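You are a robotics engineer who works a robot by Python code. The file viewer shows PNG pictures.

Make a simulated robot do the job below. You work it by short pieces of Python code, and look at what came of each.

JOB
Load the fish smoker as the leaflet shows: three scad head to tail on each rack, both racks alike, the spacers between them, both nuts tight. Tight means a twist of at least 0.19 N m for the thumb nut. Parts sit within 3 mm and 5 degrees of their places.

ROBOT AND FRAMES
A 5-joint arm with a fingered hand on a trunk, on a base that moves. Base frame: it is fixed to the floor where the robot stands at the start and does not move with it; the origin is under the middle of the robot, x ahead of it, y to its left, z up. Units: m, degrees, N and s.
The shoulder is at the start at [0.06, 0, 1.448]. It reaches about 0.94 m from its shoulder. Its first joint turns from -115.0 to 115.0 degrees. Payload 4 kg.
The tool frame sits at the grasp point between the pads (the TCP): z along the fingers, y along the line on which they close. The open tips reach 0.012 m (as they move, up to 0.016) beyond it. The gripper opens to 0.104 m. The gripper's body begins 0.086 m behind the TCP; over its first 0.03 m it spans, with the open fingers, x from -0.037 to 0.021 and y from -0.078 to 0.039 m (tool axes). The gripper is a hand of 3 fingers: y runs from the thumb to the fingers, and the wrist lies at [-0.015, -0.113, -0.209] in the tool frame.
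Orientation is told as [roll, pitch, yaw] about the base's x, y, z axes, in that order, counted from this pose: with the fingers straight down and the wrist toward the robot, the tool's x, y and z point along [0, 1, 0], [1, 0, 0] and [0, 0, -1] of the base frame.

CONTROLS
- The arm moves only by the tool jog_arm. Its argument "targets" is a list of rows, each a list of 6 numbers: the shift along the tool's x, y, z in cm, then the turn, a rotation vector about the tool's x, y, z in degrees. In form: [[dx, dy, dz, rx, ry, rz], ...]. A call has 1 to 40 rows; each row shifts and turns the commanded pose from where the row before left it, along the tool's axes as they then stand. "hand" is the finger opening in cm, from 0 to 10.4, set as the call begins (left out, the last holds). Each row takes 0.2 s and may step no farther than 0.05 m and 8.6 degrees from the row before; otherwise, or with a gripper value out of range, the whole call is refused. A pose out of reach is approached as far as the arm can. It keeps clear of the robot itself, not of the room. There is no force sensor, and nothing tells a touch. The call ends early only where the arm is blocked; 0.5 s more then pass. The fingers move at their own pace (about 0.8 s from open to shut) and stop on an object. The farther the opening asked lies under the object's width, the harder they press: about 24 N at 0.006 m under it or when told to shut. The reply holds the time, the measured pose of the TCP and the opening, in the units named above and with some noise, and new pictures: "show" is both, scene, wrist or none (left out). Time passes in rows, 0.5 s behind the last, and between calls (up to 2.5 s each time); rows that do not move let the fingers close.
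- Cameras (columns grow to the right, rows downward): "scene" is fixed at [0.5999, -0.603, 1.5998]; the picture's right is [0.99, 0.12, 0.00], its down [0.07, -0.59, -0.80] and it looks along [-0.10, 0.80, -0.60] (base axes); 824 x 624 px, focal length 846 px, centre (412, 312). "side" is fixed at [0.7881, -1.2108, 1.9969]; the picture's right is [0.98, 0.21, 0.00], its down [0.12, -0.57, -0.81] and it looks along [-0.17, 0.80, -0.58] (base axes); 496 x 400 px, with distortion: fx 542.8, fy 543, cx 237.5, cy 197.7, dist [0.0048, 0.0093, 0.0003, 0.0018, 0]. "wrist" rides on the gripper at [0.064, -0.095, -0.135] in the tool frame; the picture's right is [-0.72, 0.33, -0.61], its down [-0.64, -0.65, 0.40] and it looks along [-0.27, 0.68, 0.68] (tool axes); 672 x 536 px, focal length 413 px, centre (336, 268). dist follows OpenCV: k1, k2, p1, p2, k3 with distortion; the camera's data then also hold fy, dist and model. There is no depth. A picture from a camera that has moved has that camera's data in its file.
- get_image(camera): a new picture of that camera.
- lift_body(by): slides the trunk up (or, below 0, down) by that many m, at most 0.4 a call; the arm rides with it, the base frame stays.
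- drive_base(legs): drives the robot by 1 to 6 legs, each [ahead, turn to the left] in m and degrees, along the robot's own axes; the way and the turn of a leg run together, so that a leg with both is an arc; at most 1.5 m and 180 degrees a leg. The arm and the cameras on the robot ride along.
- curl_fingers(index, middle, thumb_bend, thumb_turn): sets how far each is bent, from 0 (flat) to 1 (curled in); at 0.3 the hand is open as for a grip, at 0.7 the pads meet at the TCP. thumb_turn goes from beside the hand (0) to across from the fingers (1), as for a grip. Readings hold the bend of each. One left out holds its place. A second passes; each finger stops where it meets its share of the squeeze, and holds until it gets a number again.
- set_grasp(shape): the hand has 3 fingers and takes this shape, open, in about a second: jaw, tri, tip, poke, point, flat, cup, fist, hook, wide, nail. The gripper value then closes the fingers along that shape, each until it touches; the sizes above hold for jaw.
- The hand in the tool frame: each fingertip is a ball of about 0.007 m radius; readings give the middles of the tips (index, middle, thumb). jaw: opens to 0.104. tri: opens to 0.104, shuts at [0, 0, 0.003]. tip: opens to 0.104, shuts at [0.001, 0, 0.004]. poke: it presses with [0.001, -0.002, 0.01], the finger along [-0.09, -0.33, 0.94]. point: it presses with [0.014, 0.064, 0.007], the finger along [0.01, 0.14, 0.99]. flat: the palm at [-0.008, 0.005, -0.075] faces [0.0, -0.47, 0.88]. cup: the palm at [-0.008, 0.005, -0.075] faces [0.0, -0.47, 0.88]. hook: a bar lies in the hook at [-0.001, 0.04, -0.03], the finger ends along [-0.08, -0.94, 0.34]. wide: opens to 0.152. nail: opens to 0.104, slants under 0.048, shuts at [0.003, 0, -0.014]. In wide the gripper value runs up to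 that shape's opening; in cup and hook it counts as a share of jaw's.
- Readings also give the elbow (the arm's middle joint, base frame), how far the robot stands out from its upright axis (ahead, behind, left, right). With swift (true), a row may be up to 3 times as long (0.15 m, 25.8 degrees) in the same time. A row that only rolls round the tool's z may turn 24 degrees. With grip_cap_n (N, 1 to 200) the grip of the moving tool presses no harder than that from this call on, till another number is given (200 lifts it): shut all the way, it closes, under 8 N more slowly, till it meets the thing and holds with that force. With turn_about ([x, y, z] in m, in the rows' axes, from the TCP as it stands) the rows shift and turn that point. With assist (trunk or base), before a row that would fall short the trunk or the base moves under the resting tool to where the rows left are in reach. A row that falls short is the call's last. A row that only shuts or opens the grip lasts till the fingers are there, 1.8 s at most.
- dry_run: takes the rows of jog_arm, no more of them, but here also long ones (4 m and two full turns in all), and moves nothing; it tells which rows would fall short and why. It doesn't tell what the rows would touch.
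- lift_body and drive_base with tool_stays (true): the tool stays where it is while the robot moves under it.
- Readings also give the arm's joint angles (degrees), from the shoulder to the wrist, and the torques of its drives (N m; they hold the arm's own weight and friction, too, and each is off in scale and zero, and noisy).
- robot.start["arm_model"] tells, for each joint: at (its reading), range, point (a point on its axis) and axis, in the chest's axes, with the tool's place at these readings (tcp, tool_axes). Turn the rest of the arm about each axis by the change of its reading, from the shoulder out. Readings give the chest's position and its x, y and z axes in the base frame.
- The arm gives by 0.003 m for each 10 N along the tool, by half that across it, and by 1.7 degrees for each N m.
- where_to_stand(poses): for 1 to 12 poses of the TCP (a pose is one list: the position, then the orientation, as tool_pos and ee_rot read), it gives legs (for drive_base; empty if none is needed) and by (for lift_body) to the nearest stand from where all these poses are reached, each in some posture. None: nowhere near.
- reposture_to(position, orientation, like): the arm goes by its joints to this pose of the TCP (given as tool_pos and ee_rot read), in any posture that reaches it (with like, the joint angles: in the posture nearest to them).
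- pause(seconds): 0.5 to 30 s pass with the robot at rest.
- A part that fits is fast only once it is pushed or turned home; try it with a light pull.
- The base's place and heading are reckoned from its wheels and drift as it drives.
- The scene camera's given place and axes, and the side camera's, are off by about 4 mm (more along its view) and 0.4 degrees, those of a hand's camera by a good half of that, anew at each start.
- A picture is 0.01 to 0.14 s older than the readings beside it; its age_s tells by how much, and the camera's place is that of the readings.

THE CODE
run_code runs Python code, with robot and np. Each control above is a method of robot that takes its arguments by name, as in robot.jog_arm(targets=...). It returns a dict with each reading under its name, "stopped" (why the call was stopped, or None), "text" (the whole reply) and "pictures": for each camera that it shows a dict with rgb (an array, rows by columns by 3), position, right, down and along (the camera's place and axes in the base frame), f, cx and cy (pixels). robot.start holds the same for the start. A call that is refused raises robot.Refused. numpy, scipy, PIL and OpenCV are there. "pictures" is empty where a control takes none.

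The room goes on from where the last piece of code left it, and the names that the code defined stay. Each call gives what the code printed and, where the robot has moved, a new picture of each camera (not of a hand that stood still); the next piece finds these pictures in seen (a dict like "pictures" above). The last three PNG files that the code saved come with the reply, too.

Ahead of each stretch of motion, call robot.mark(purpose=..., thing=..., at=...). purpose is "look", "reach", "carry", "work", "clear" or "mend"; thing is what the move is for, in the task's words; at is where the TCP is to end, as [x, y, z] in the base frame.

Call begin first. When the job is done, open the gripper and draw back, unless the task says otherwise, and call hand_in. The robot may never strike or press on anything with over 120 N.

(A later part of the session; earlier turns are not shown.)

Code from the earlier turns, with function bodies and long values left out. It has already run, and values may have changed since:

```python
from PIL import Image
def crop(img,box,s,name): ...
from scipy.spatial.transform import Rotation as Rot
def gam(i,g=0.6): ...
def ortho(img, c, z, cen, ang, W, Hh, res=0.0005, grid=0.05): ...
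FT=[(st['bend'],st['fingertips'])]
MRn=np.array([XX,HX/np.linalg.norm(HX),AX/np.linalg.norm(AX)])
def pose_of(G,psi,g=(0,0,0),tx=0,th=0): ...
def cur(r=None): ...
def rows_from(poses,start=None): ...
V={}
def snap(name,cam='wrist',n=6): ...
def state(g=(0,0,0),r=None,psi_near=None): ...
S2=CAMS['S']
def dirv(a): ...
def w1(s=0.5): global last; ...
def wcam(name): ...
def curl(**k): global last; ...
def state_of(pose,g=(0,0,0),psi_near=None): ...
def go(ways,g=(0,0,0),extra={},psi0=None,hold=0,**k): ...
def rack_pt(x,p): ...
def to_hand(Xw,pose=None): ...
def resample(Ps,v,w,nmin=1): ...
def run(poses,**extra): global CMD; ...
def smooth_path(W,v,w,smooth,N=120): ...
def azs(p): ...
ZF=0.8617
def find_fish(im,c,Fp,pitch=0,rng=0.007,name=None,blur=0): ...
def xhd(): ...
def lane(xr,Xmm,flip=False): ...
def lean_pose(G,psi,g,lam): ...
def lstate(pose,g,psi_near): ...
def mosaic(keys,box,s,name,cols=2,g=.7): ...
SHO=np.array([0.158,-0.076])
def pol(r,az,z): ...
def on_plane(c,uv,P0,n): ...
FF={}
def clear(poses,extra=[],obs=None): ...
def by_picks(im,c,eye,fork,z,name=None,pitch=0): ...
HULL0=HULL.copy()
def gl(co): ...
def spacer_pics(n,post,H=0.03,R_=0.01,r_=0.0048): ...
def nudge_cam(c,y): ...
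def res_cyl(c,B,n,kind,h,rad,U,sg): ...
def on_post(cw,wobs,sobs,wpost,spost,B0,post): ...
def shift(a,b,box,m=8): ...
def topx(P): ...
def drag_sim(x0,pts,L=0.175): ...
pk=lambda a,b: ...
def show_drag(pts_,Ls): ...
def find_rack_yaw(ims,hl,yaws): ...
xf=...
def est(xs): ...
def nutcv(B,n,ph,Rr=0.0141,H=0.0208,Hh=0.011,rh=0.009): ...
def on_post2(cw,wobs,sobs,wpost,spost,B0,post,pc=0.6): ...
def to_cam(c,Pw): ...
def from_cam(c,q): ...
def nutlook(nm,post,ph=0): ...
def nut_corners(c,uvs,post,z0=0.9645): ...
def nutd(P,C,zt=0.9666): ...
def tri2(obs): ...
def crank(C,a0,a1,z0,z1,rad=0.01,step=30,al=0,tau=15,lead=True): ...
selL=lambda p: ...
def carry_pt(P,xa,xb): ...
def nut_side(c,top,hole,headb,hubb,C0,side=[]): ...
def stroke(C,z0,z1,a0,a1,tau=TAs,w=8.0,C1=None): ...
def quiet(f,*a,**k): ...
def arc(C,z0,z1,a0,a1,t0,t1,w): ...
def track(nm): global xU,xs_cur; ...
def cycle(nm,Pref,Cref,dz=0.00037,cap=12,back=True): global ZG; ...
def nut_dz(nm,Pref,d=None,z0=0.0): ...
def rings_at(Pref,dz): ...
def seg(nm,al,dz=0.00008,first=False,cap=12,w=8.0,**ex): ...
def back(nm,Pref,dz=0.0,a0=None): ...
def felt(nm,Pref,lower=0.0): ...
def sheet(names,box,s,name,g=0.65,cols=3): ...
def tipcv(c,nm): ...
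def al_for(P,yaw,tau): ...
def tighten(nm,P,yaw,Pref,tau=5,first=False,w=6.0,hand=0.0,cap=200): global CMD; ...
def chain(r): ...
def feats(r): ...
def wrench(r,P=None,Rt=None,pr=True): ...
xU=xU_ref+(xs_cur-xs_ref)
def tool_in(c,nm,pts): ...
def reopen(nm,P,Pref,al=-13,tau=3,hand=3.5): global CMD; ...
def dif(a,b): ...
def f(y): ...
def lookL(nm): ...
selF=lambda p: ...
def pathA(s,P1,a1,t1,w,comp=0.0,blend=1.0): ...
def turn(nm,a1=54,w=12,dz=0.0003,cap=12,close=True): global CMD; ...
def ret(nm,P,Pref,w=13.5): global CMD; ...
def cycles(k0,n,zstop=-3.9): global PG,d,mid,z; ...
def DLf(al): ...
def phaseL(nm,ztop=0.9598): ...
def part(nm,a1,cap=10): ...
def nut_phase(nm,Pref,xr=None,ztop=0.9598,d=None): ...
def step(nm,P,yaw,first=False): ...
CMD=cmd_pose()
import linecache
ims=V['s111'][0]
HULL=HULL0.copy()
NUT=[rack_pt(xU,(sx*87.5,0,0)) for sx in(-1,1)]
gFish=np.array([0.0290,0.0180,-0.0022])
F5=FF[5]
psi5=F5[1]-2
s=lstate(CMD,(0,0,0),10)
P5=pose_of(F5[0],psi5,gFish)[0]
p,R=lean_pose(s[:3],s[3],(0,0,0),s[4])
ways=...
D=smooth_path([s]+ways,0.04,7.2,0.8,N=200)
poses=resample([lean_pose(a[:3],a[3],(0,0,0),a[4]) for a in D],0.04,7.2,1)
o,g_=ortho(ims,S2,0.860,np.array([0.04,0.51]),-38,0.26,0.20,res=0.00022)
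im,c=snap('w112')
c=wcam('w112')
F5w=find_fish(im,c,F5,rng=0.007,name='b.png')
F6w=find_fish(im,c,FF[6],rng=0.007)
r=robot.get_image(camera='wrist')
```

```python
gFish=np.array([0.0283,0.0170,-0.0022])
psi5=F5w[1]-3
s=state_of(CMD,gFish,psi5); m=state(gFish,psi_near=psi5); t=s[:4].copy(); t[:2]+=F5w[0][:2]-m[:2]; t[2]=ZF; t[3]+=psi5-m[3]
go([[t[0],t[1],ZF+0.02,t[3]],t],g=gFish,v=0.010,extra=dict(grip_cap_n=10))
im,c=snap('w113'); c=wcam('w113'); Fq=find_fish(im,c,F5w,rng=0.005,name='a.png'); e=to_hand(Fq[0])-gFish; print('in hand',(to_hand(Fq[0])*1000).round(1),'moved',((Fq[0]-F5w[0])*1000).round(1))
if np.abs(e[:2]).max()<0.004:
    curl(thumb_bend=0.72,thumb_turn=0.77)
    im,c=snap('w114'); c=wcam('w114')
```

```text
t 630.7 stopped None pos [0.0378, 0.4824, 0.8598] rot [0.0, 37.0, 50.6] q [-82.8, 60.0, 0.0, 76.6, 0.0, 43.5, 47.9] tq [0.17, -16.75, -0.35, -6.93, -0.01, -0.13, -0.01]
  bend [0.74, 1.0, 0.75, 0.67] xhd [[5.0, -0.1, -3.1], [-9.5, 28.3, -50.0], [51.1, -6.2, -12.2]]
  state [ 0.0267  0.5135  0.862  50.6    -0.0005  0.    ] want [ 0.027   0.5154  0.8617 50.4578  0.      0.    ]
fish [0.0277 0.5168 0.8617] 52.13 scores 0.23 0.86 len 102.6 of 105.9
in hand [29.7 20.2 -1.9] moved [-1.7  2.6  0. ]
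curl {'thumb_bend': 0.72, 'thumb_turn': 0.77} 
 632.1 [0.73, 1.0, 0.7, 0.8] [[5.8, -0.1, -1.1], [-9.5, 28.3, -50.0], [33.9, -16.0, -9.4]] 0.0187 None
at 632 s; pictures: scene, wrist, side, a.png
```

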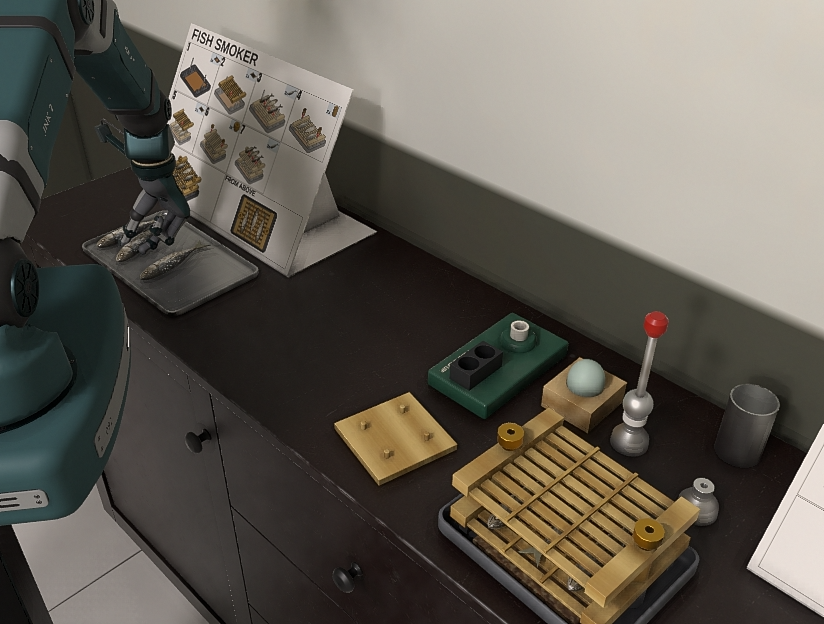

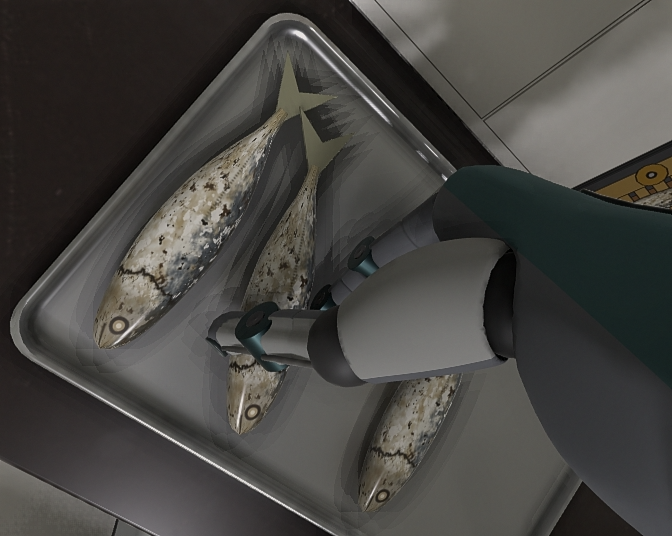

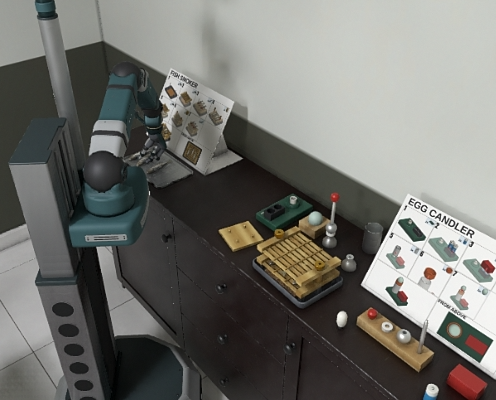

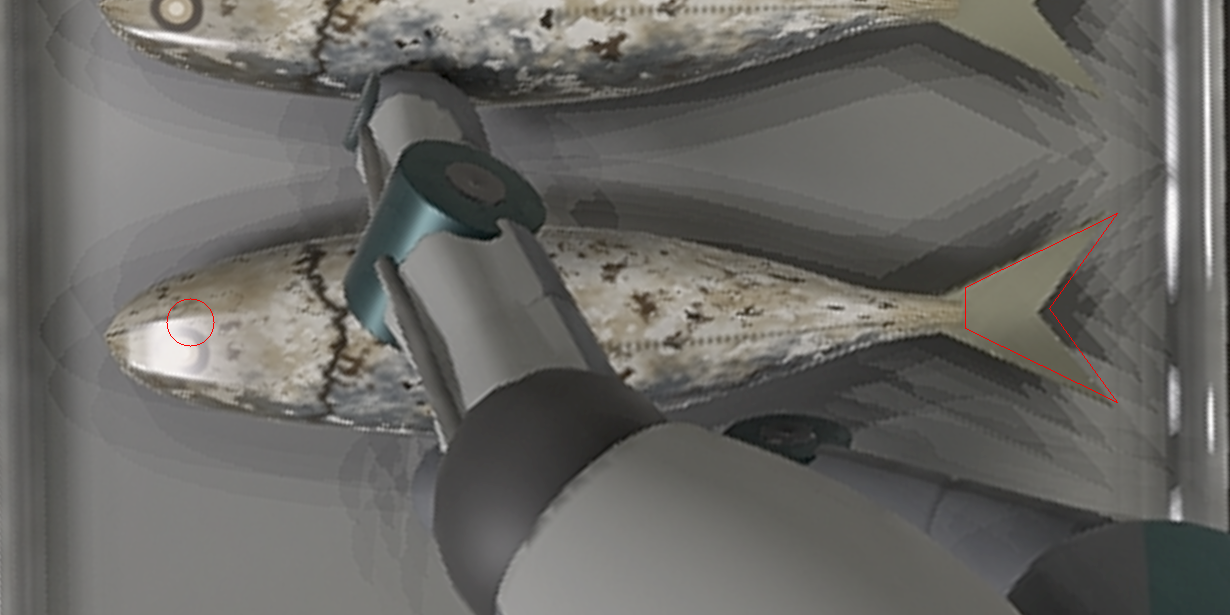

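```python
Fq=by_picks(im,c,(252,412),(322,141),ZF); g0=to_hand(Fq[0]); y0=Fq[1]-state(psi_near=50)[3]; print((g0*1000).round(1),y0)
TL,yL=lane(xU,-50); print(TL,yL)
robot.mark(purpose='carry',thing='scad 4 to the left lane of the upper rack',at=[float(v) for v in pose_of(TL,yL-y0,g0)[0]])
s=state_of(CMD,(0,0,0),50)
go([[s[0]+0.002,s[1]-0.002,s[2]+0.022,s[3]-3]],v=0.009)
im,c=snap('w115'); c=wcam('w115'); snap('s115','scene')
p,R=cur(); F=R@MRn.T
for dz in (0.001,0.003,0.005):
    Fz=find_fish(im,c,(p+F@(g0+[0,0,dz]),Fq[1]-3),rng=0.005,name='b.png' if dz==0.003 else None); print(dz,(to_hand(Fz[0])*1000).round(1),Fz[1]-state(psi_near=50)[3])
crop(gam(V['s115'][0]),(90,190,210,290),9,'a.png')
```

```text
fish [0.0234 0.5113 0.8617] 75.77 scores 0.73 0.82 len 106.0 of 105.9
[28.6 11.8 -0.1] 25.070403949072976
[0.659  0.0251 0.9375] 49.03100608946768
t 633.1 stopped None pos [0.0399, 0.4818, 0.8822] rot [0.2, 36.9, 47.6] q [-82.6, 56.8, 0.0, 78.9, 0.0, 44.1, 51.0] tq [0.13, -15.8, -0.62, -7.51, 0.02, 0.03, -0.08]
  bend [0.75, 1.0, 0.7, 0.79] xhd [[6.1, -2.1, -5.5], [-9.5, 28.3, -50.0], [32.0, -2.7, -2.2]]
  state [ 0.0399  0.4818  0.8822 47.4798 -0.1004  0.1599] want [ 0.04    0.4823  0.8815 47.4578  0.      0.    ]
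fish [0.0333 0.5056 0.8814] 72.24 scores 0.16 0.48 len 103.3 of 105.9
0.001 [20.9 13.1  0.9] 24.764134771680908
fish [0.0261 0.5062 0.8794] 64.36 scores 0.24 0.51 len 109.9 of 105.9
0.003 [26.7  8.7  2.9] 16.884158309546258
fish [0.0312 0.5073 0.8774] 69.22 scores 0.19 0.4 len 103.2 of 105.9
0.005 [23.7 12.9  4.9] 21.74223640003037
at 633 s; pictures: scene, wrist, side, b.png, a.png
```

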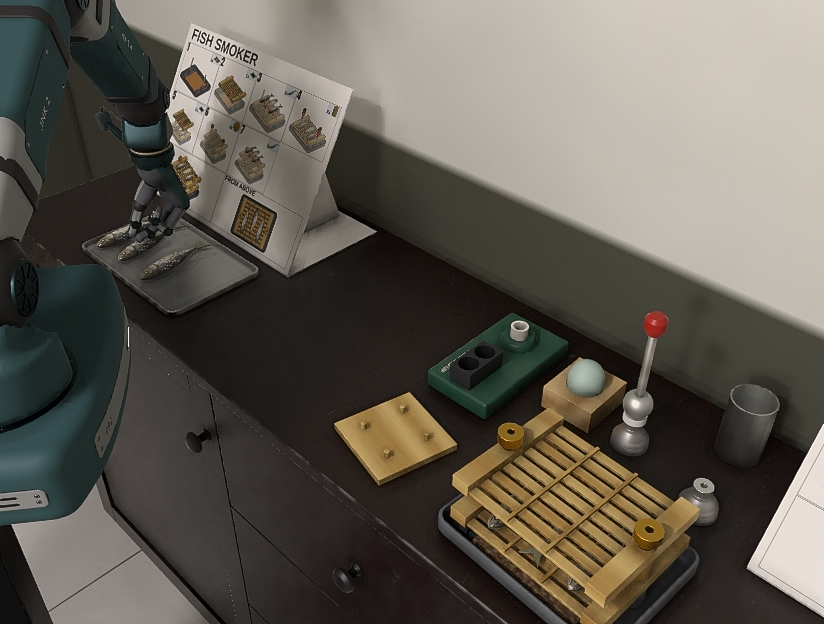

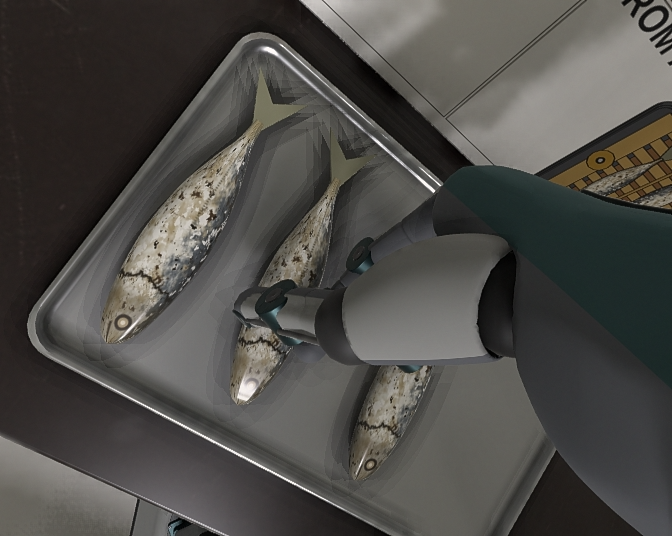

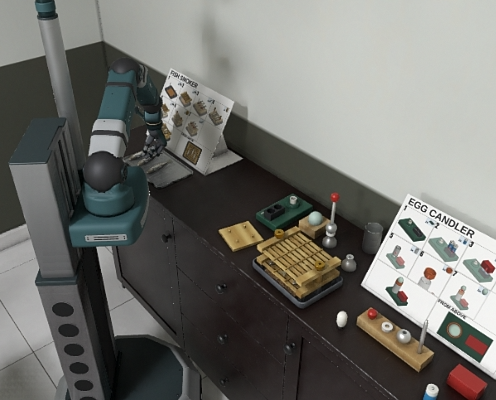

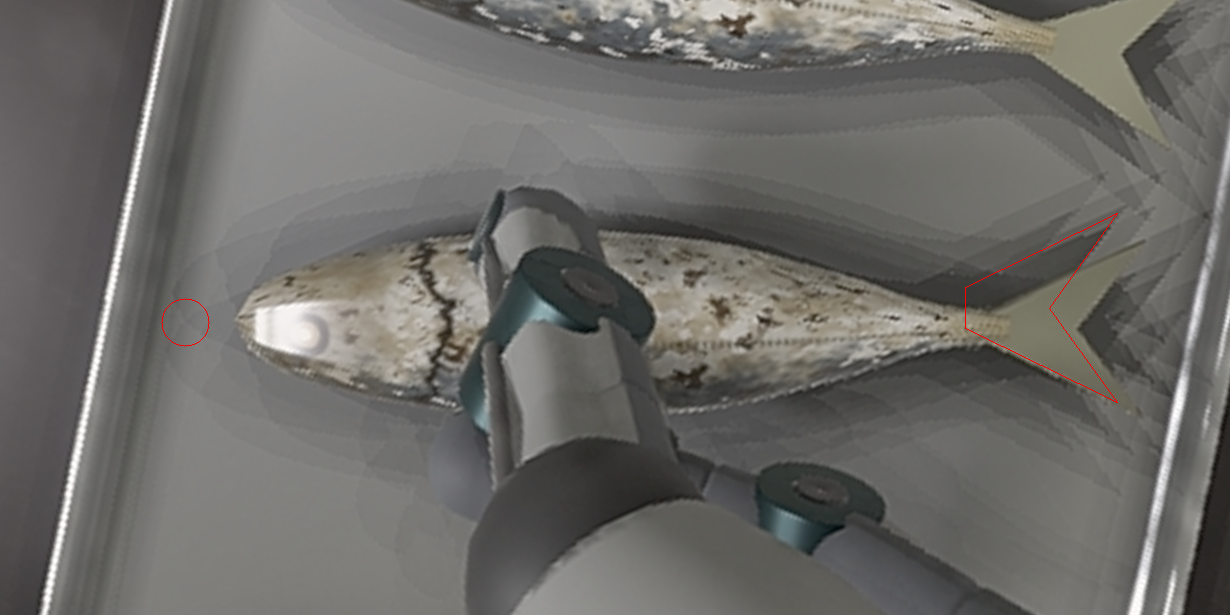

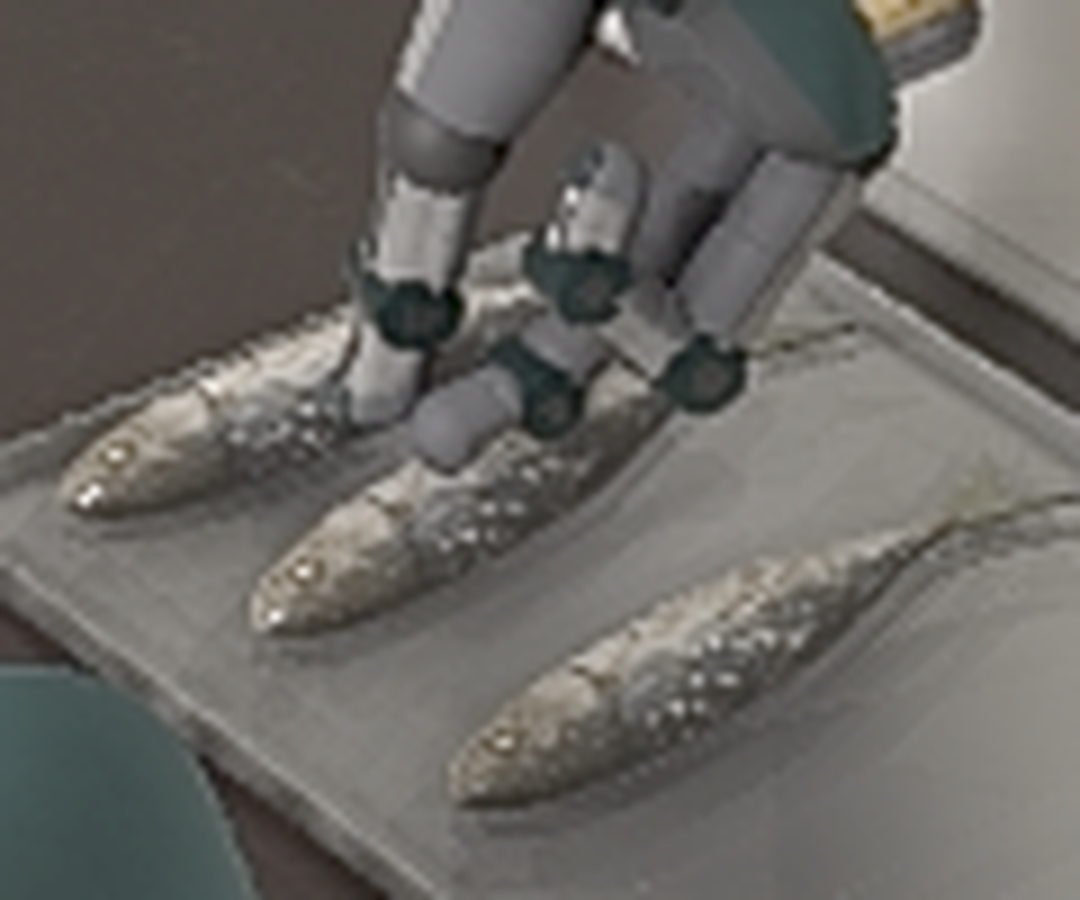

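```python
c=wcam('w115'); im=V['w115'][0]
F5b=by_picks(im,c,(252,384),(345,158),ZF,name='b.png'); F5s=find_fish(V['s115'][0],S2,F5b,blur=2.5,rng=0.004)
F6b=find_fish(im,c,F6w,rng=0.005); F6s=find_fish(V['s115'][0],S2,F6b,blur=2.5,rng=0.004)
def ray_hand(key,uv,xplane):
    c=V[key][1] if key.startswith('s') else wcam(key); c=S2 if key.startswith('s') else c
    p,R=V[key][2]; F=R@MRn.T
    P=on_plane(c,uv,p+F[:,0]*xplane,F[:,0]); return (F.T@(P-p)*1000).round(1)
for k in ('w114','w42','w29','w49'): print(k,V[k][2][0].round(4))
print(ray_hand('w114',(321,297),0.0125),ray_hand('w114',(361,250),0.0125))
q2=lambda x,y:np.array([90+x/9,190+y/9])
print(ray_hand('s115',q2(553,405),-0.002),ray_hand('s115',q2(448,428),0.006),ray_hand('s115',q2(708,380),-0.018),ray_hand('s115',q2(383,395),0.032))
seen_=set()
for b,f in FT:
    t=(1000*np.array(f)@MRn.T).round(0); key=(b[2],b[3])
    if key in seen_: continue
    seen_.add(key); print(key,t[2].tolist(),end=' | ')
mosaic(['w29','w42','w114','w49'],(190,190,400,450),3.0,'a.png')
```

```text
fish [0.036  0.5123 0.8617] 64.2 scores 0.26 0.87 len 105.1 of 105.9
fish [0.0372 0.5134 0.8617] 61.63 scores 0.66 0.71 len 107.9 of 105.9
fish [-0.0049  0.5399  0.8617] 54.36 scores 0.71 0.89 len 105.5 of 105.9
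fish [-0.0074  0.5437  0.8617] 56.77 scores 0.64 0.12 len 107.9 of 105.9
w114 [0.0381 0.4841 0.8616]
w42 [0.1449 0.4102 0.8607]
w29 [0.1719 0.3961 0.8593]
w49 [0.0217 0.4741 0.8607]
[12.5 14.9 -3. ] [12.5 40.2 -4.7]
[-2.  14.6 -6.2] [ 6.  -1.9 -4.2] [-18.   37.1 -10. ] [32.  -2.8  0.9]
(0.3, 0.97) [-0.0, -48.0, -34.0] | (0.71, 0.81) [31.0, -9.0, -5.0] | (0.7, 0.73) [40.0, -6.0, -8.0] | (0.7, 0.66) [47.0, -4.0, -10.0] | (0.7, 0.65) [49.0, -3.0, -10.0] | (0.81, 0.71) [44.0, 12.0, -5.0] | (0.83, 0.72) [44.0, 12.0, -5.0] | (0.83, 0.75) [42.0, 11.0, -4.0] | (0.8, 0.74) [43.0, 4.0, -5.0] | (0.78, 0.74) [43.0, 4.0, -6.0] | (0.76, 0.72) [45.0, -0.0, -7.0] | (0.77, 0.71) [46.0, -0.0, -7.0] | (0.79, 0.7) [47.0, 0.0, -7.0] | (0.77, 0.69) [48.0, 1.0, -7.0] | (0.73, 0.73) [44.0, 4.0, -7.0] | (0.73, 0.82) [37.0, 2.0, -6.0] | (0.78, 0.84) [36.0, 5.0, -5.0] | (0.79, 0.84) [37.0, 6.0, -5.0] | (0.8, 0.84) [33.0, 8.0, -4.0] | (0.88, 0.96) [21.0, 15.0, 1.0] | (0.87, 0.93) [21.0, 15.0, 1.0] | (0.72, 0.83) [28.0, -5.0, -4.0] | (0.71, 0.74) [39.0, -2.0, -5.0] | (0.74, 0.68) [48.0, 1.0, -9.0] | (0.78, 0.68) [50.0, 1.0, -10.0] | (0.74, 0.57) [60.0, 7.0, -14.0] | (0.78, 0.45) [66.0, 13.0, -15.0] | (0.32, 0.93) [6.0, -47.0, -33.0] | (0.56, 1.0) [-0.0, -24.0, -14.0] | (0.58, 1.0) [2.0, -21.0, -12.0] | (0.62, 1.0) [4.0, -16.0, -9.0] | (0.63, 1.0) [3.0, -16.0, -7.0] | (0.63, 0.99) [4.0, -15.0, -8.0] | (0.61, 0.99) [4.0, -21.0, -11.0] | (0.68, 0.98) [7.0, -11.0, -4.0] | (0.7, 0.86) [25.0, -11.0, -5.0] | (0.71, 0.69) [45.0, -4.0, -8.0] | (0.73, 0.65) [53.0, -1.0, -11.0] | (0.74, 0.65) [53.0, -1.0, -11.0] | (0.73, 0.69) [49.0, -4.0, -11.0] | (0.74, 0.7) [48.0, -3.0, -10.0] | (0.75, 0.67) [51.0, -5.0, -11.0] | (0.75, 0.66) [52.0, -6.0, -12.0] | (0.7, 0.82) [29.0, -27.0, -15.0] | (0.7, 0.79) [34.0, -20.0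, -11.0] | (0.7, 0.8) [33.0, -19.0, -11.0] | (0.36, 0.76) [38.0, -26.0, -18.0] | (0.62, 0.81) [32.0, -16.0, -12.0] | (0.72, 0.69) [46.0, -4.0, -9.0] | (0.73, 0.68) [50.0, -4.0, -11.0] | (0.76, 0.76) [40.0, -5.0, -6.0] | (0.73, 0.76) [40.0, -5.0, -6.0] | (0.73, 0.77) [38.0, -4.0, -6.0] | (0.78, 0.81) [32.0, 3.0, -2.0] | (0.71, 0.78) [34.0, -8.0, -6.0] | (0.7, 0.78) [34.0, -8.0, -6.0] | (0.71, 0.71) [42.0, -6.0, -9.0] | (0.54, 0.73) [43.0, -18.0, -18.0] | (0.62, 0.78) [35.0, -16.0, -13.0] | (0.72, 0.73) [44.0, -3.0, -9.0] | (0.72, 0.78) [38.0, -5.0, -6.0] | (0.66, 0.75) [40.0, -11.0, -10.0] | (0.75, 0.72) [41.0, 2.0, -5.0] | (0.73, 0.74) [41.0, 1.0, -6.0] | (0.67, 0.77) [37.0, -7.0, -9.0] | (0.63, 0.74) [40.0, -12.0, -14.0] | (0.57, 1.0) [-0.0, -21.0, -12.0] | (0.64, 1.0) [1.0, -15.0, -7.0] | (0.54, 1.0) [0.0, -23.0, -13.0] | (0.6, 1.0) [-0.0, -18.0, -10.0] | (0.61, 1.0) [-0.0, -18.0, -10.0] | (0.55, 1.0) [0.0, -23.0, -14.0] | (0.59, 1.0) [0.0, -19.0, -10.0] | (0.7, 1.0) [1.0, -4.0, -1.0] | (0.32, 0.97) [-0.0, -46.0, -31.0] | (0.53, 1.0) [0.0, -26.0, -15.0] | (0.35, 0.98) [0.0, -47.0, -33.0] | (0.7, 0.83) [27.0, -10.0, -5.0] | (0.75, 0.69) [48.0, -4.0, -11.0] |
at 633 s; pictures: b.png, a.png
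```

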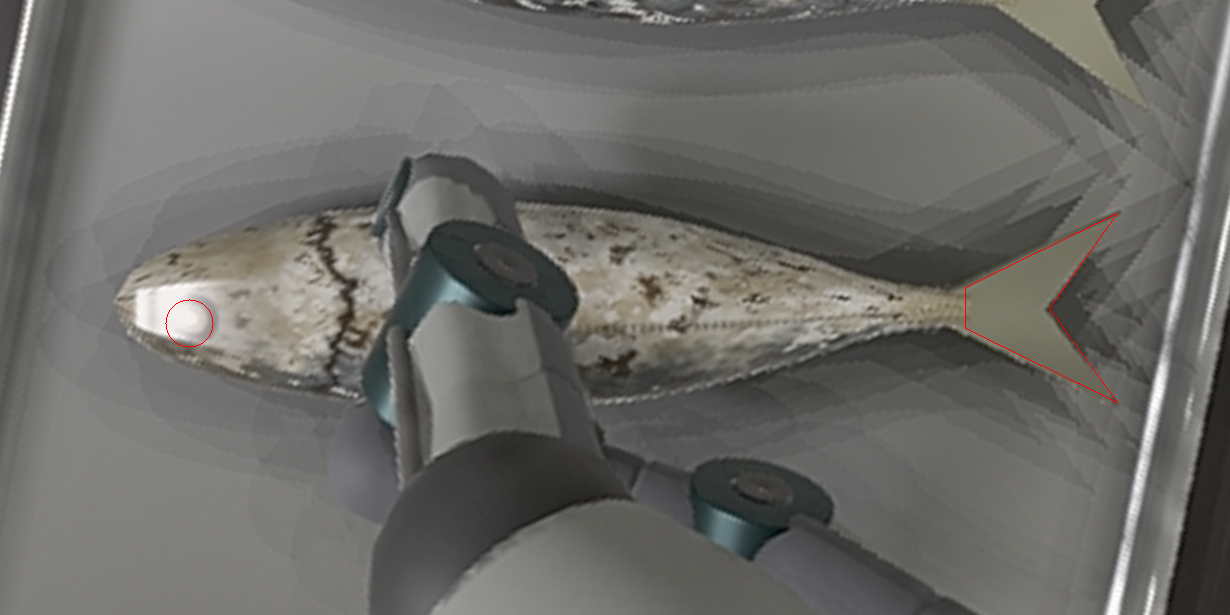

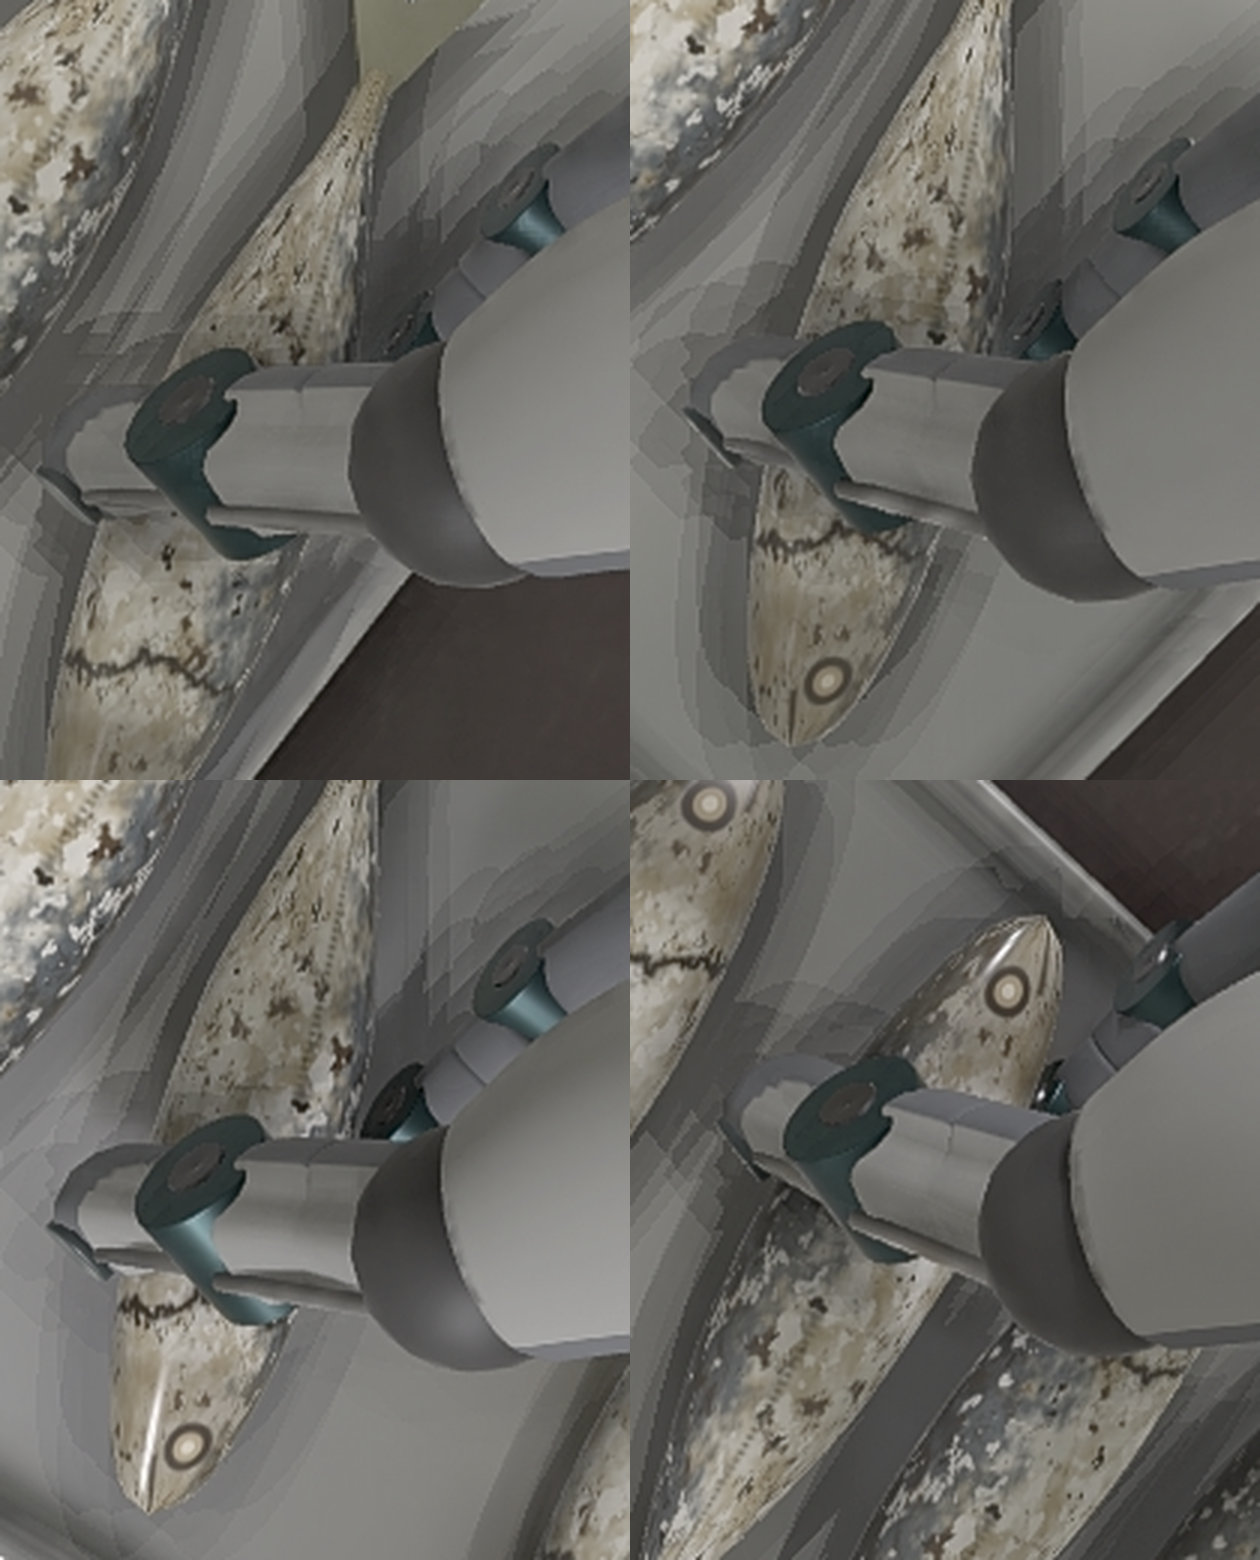

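```python
F5b=(np.array([0.0363,0.5126,ZF]),63.3)
gFish=np.array([0.0283,0.0150,-0.0037]); psi5=62.0
robot.mark(purpose='mend',thing='scad 4 (slipped back onto the tray)',at=[float(v) for v in pose_of(F5b[0],psi5,gFish)[0]])
s=state_of(CMD,gFish,psi5); m=state(gFish,psi_near=psi5); t=s[:4].copy(); t[:2]+=F5b[0][:2]-m[:2]; t[3]=psi5
go([t],g=gFish,v=0.01,extra=dict(grip_cap_n=200))
curl(thumb_bend=0.77,thumb_turn=0.62)
im,c=snap('w116'); c=wcam('w116'); Fp=find_fish(im,c,F5b,rng=0.004,name='b.png'); print('in hand',(to_hand(Fp[0])*1000).round(1))
```

```text
t 634.1 stopped None pos [0.0557, 0.4854, 0.8802] rot [0.1, 36.8, 62.2] q [-81.5, 58.5, 0.0, 75.4, 0.0, 45.9, 35.0] tq [0.29, -15.84, -0.47, -7.65, 0.05, 0.02, -0.01]
  bend [0.75, 1.0, 0.7, 0.79] xhd [[6.1, -2.1, -5.5], [-9.5, 28.3, -50.0], [32.0, -2.7, -2.2]]
  state [ 0.0377  0.5119  0.884  62.14   -0.2005  0.0801] want [ 0.0364  0.5131  0.8852 62.      0.      0.    ]
curl {'thumb_bend': 0.77, 'thumb_turn': 0.62} 
 635.1 [0.75, 1.0, 0.81, 0.78] [[6.1, -2.1, -5.5], [-9.5, 28.3, -50.0], [37.2, 7.8, -3.0]] 0.0193 None
fish [0.0347 0.5137 0.8617] 63.91 scores 0.27 0.87 len 105.2 of 105.9
in hand [31.3 14.9 18.6]
at 635 s; pictures: scene, wrist, side, b.png
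```

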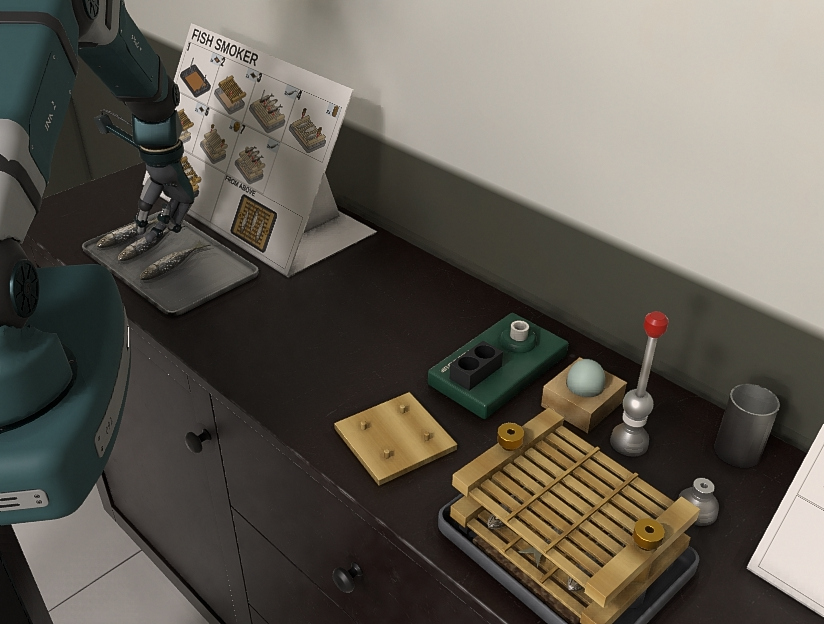

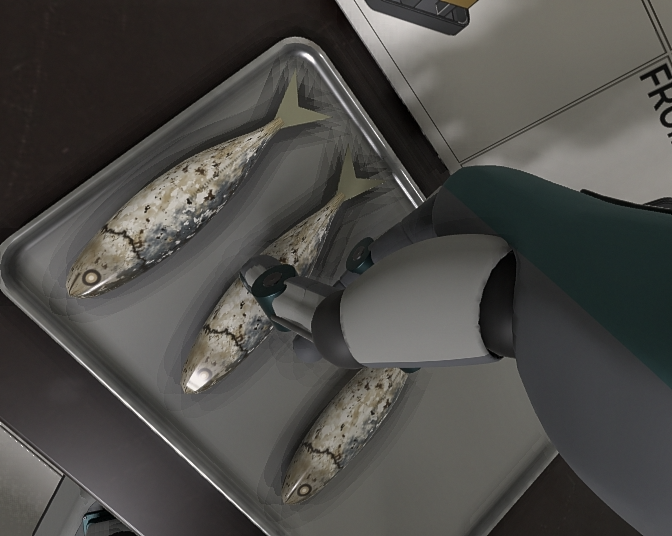

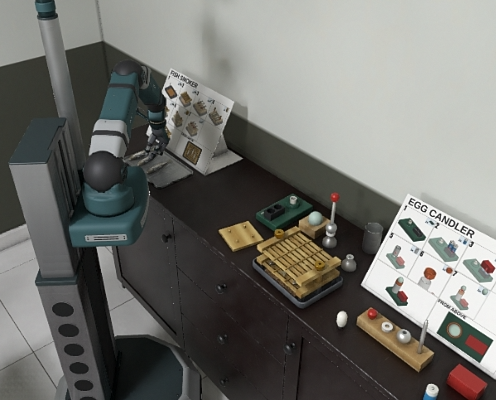

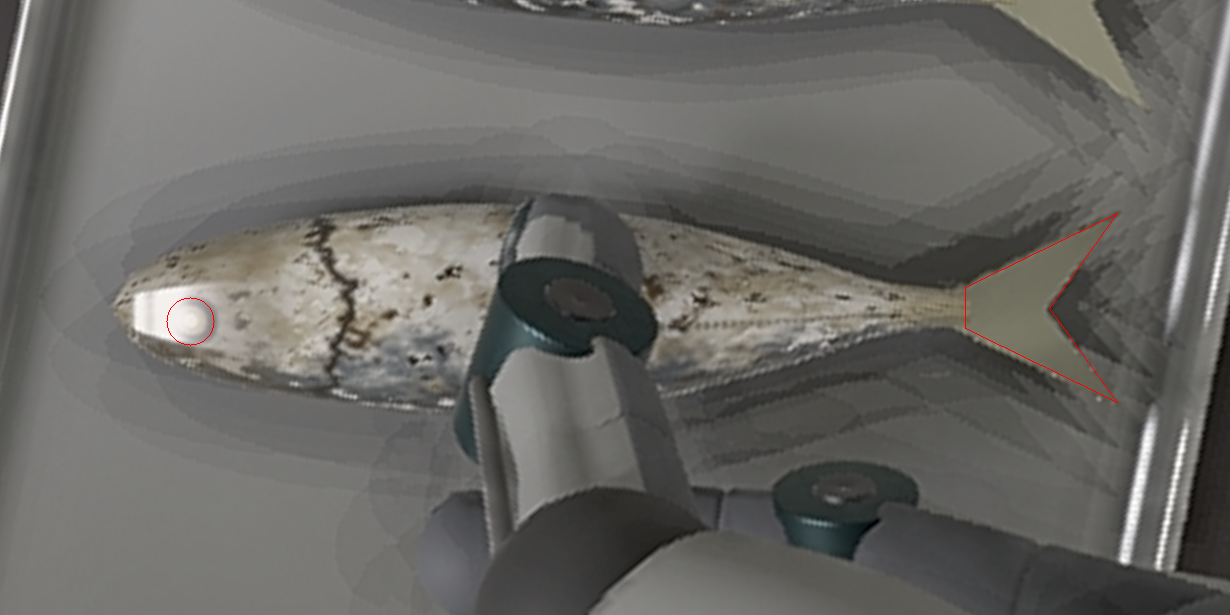

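```python
w1(0.6)
```

```text
635.7 [0.75, 1.0, 0.82, 0.78] [[6.1, -2.1, -5.5], [-9.5, 28.3, -50.0], [37.2, 7.8, -3.0]] 0.0193
at 636 s; pictures: scene, wrist, side
```

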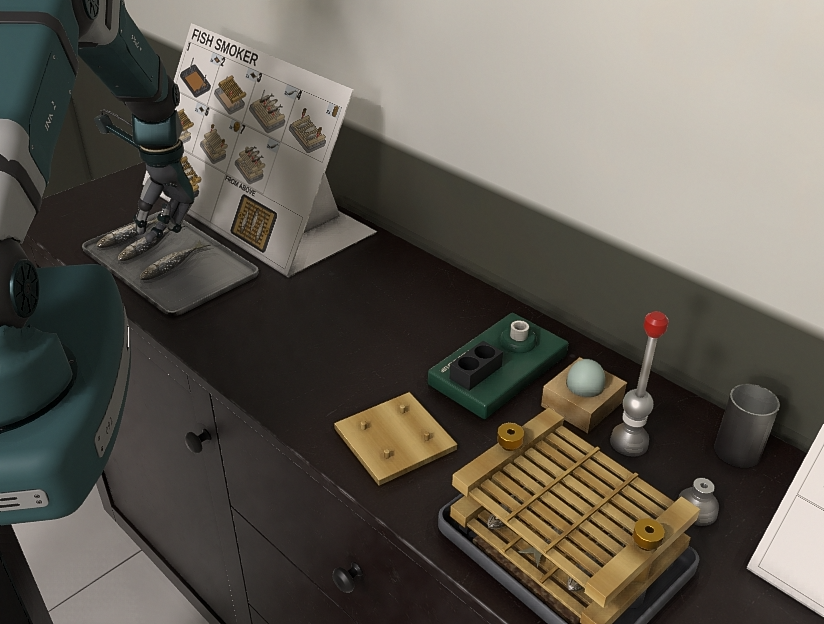

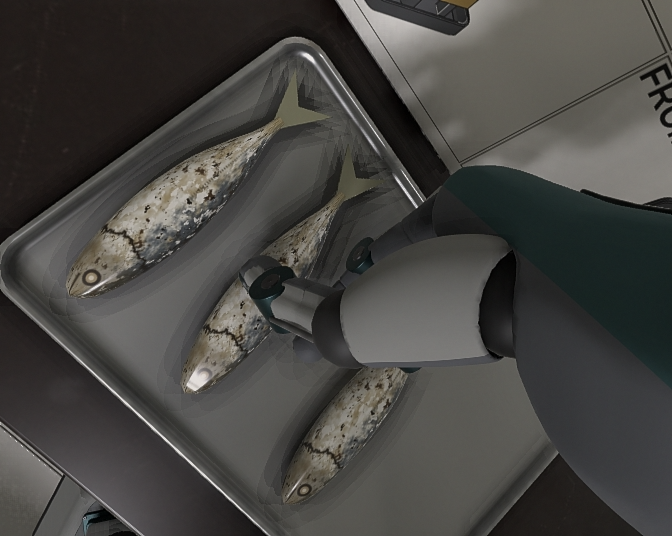

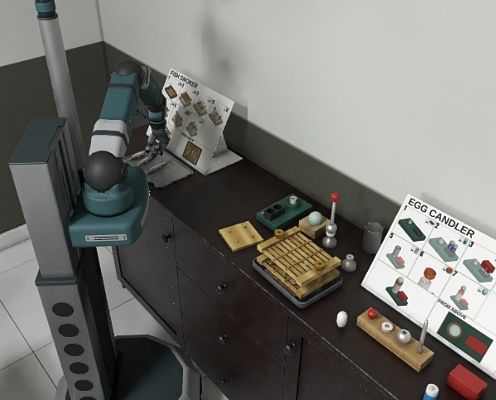

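```python
import re
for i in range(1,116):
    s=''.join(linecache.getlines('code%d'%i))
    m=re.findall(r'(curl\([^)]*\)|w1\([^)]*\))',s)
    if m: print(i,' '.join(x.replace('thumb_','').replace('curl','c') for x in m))
for j,(b,f) in enumerate(FT[:95]):
    t=(1000*np.array(f)@MRn.T).round(0).astype(int); print(j,b[0],b[2:],t[2].tolist(),end=' | ')
```

```text
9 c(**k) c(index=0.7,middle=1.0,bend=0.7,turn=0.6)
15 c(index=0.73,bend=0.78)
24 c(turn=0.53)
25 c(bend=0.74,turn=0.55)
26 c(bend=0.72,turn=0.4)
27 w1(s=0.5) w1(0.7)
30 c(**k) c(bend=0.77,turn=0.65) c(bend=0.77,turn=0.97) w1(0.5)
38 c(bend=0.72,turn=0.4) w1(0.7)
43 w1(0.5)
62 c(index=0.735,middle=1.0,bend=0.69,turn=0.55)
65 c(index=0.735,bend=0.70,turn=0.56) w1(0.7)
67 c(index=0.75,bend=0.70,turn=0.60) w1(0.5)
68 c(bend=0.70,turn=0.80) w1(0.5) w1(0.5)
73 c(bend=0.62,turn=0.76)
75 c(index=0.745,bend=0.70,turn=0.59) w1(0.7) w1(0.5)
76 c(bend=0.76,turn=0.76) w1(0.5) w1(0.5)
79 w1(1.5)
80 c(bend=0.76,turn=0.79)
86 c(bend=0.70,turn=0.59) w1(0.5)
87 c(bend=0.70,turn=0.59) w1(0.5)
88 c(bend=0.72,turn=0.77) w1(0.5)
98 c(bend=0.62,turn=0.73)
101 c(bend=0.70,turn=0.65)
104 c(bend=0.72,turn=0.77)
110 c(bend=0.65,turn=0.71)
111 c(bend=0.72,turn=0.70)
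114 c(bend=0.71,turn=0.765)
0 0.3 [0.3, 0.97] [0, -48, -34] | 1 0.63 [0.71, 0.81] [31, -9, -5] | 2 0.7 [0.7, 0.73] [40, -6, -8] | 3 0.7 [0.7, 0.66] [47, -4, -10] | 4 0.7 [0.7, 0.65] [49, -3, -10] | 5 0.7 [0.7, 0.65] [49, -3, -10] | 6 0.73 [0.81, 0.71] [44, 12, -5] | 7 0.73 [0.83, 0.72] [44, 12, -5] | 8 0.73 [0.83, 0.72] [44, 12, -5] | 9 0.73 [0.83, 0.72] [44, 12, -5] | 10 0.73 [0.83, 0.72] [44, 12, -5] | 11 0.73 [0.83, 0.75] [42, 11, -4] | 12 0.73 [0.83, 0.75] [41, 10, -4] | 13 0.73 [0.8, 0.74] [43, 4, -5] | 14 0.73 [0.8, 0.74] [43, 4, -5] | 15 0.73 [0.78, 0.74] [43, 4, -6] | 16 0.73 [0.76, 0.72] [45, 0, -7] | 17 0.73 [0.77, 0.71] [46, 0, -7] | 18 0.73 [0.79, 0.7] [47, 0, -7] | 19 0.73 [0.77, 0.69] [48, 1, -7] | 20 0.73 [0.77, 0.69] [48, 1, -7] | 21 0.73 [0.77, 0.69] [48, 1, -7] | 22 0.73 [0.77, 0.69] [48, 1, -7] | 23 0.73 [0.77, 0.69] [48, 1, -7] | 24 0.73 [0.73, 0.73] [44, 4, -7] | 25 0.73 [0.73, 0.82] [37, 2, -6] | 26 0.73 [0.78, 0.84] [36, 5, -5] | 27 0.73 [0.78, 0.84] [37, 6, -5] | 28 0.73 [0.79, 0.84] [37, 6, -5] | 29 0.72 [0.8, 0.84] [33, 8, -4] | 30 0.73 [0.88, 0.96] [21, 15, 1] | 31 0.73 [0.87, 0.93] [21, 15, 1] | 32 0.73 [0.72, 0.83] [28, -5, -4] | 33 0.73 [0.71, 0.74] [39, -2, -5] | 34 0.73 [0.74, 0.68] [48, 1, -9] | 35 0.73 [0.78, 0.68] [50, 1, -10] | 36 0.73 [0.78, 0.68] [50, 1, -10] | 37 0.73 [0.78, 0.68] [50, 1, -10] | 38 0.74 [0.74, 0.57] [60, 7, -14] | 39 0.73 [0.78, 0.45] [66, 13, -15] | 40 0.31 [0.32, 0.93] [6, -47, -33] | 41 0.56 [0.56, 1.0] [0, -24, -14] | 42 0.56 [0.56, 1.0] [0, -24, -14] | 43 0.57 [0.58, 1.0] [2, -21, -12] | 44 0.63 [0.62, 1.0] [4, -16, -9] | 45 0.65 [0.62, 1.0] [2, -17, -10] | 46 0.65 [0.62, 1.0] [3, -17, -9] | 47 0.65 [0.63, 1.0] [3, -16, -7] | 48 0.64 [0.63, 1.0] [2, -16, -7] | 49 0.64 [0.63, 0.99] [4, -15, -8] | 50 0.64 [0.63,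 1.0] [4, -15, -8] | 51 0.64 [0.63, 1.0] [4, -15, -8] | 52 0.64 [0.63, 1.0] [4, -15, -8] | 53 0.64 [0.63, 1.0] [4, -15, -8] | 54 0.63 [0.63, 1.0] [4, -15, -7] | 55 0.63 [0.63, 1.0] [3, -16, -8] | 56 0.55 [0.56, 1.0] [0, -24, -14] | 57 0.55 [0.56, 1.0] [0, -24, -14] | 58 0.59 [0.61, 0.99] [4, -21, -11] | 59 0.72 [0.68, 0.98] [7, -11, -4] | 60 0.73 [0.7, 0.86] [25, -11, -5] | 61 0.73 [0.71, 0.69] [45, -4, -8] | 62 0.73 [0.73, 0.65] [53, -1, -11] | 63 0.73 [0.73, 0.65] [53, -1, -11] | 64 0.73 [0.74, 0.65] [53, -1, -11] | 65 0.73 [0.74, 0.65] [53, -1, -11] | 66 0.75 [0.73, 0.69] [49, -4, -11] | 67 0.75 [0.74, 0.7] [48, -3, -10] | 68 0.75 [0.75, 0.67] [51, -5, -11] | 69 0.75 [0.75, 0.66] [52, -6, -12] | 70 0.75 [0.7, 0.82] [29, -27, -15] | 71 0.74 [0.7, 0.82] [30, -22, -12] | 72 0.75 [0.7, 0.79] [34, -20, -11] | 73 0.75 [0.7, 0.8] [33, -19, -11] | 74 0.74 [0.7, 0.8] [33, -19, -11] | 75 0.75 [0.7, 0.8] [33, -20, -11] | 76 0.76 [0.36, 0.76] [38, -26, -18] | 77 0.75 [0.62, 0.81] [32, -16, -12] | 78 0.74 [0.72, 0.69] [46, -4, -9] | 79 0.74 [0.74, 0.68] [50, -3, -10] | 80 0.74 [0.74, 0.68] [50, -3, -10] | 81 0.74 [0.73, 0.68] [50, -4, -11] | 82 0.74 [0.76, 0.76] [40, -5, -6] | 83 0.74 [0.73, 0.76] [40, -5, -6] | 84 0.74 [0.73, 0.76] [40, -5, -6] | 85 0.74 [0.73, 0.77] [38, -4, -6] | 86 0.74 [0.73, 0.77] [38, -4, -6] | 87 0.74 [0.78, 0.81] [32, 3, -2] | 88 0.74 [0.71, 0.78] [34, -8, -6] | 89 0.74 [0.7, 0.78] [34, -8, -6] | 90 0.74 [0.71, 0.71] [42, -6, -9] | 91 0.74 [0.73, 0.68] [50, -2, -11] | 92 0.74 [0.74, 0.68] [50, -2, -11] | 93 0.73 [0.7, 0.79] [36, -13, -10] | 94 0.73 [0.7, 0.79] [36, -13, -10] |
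at 636 s; pictures: none, as the robot has not moved
```

```python
curl(thumb_bend=0.745,thumb_turn=0.50)
if xhd()[2][0]<0.047: w1(0.5)
```

```text
curl {'thumb_bend': 0.745, 'thumb_turn': 0.5} 
 636.6 [0.75, 1.0, 0.79, 0.78] [[6.1, -2.1, -5.5], [-9.5, 28.3, -50.0], [38.1, 1.0, -4.9]] 0.0182 None
637.1 [0.75, 1.0, 0.78, 0.78] [[6.1, -2.1, -5.5], [-9.5, 28.3, -50.0], [38.1, 1.0, -4.9]] 0.0176
at 637 s; pictures: scene, wrist, side
```

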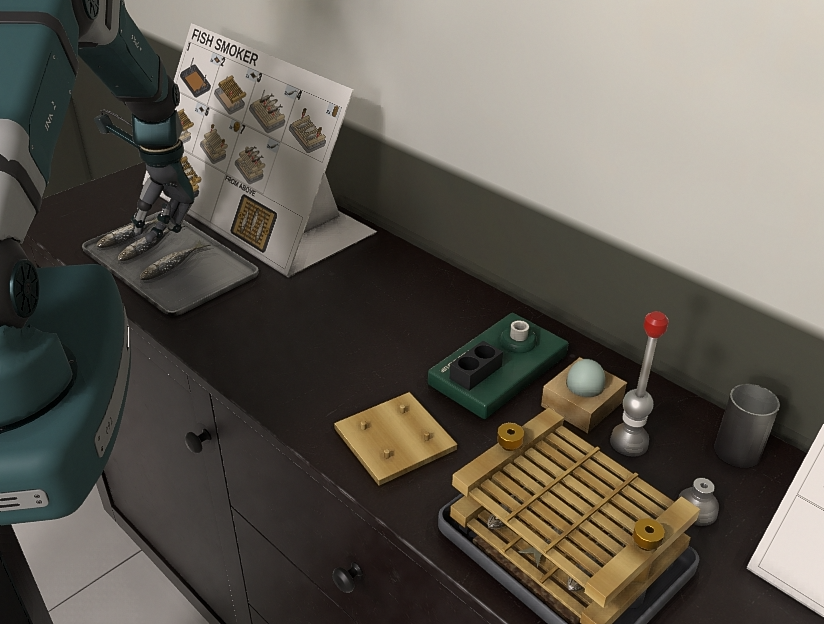

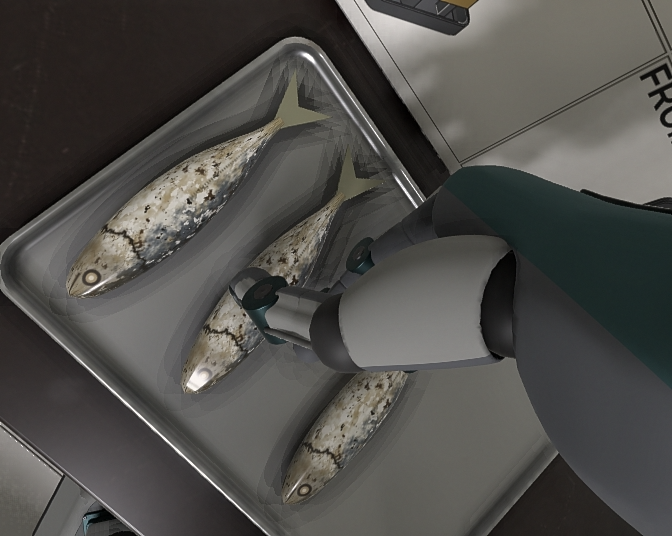

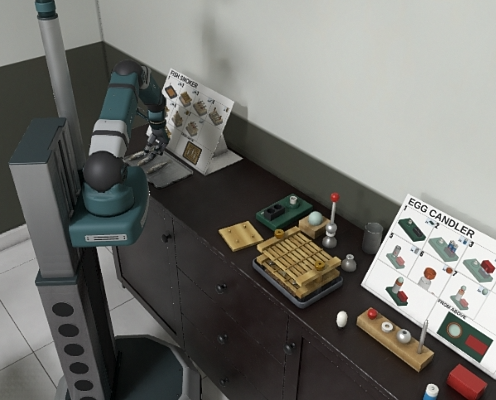

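```python
curl(thumb_bend=0.70,thumb_turn=0.58)
if xhd()[2][0]<0.047: w1(0.5)
```

```text
curl {'thumb_bend': 0.7, 'thumb_turn': 0.58} 
 638.3 [0.75, 1.0, 0.74, 0.72] [[6.1, -2.1, -5.5], [-9.5, 28.3, -50.0], [43.0, -4.5, -9.2]] 0.0233 None
638.8 [0.75, 1.0, 0.74, 0.7] [[6.1, -2.1, -5.5], [-9.5, 28.3, -50.0], [48.4, -3.4, -9.7]] 0.0279
at 639 s; pictures: scene, wrist, side
```

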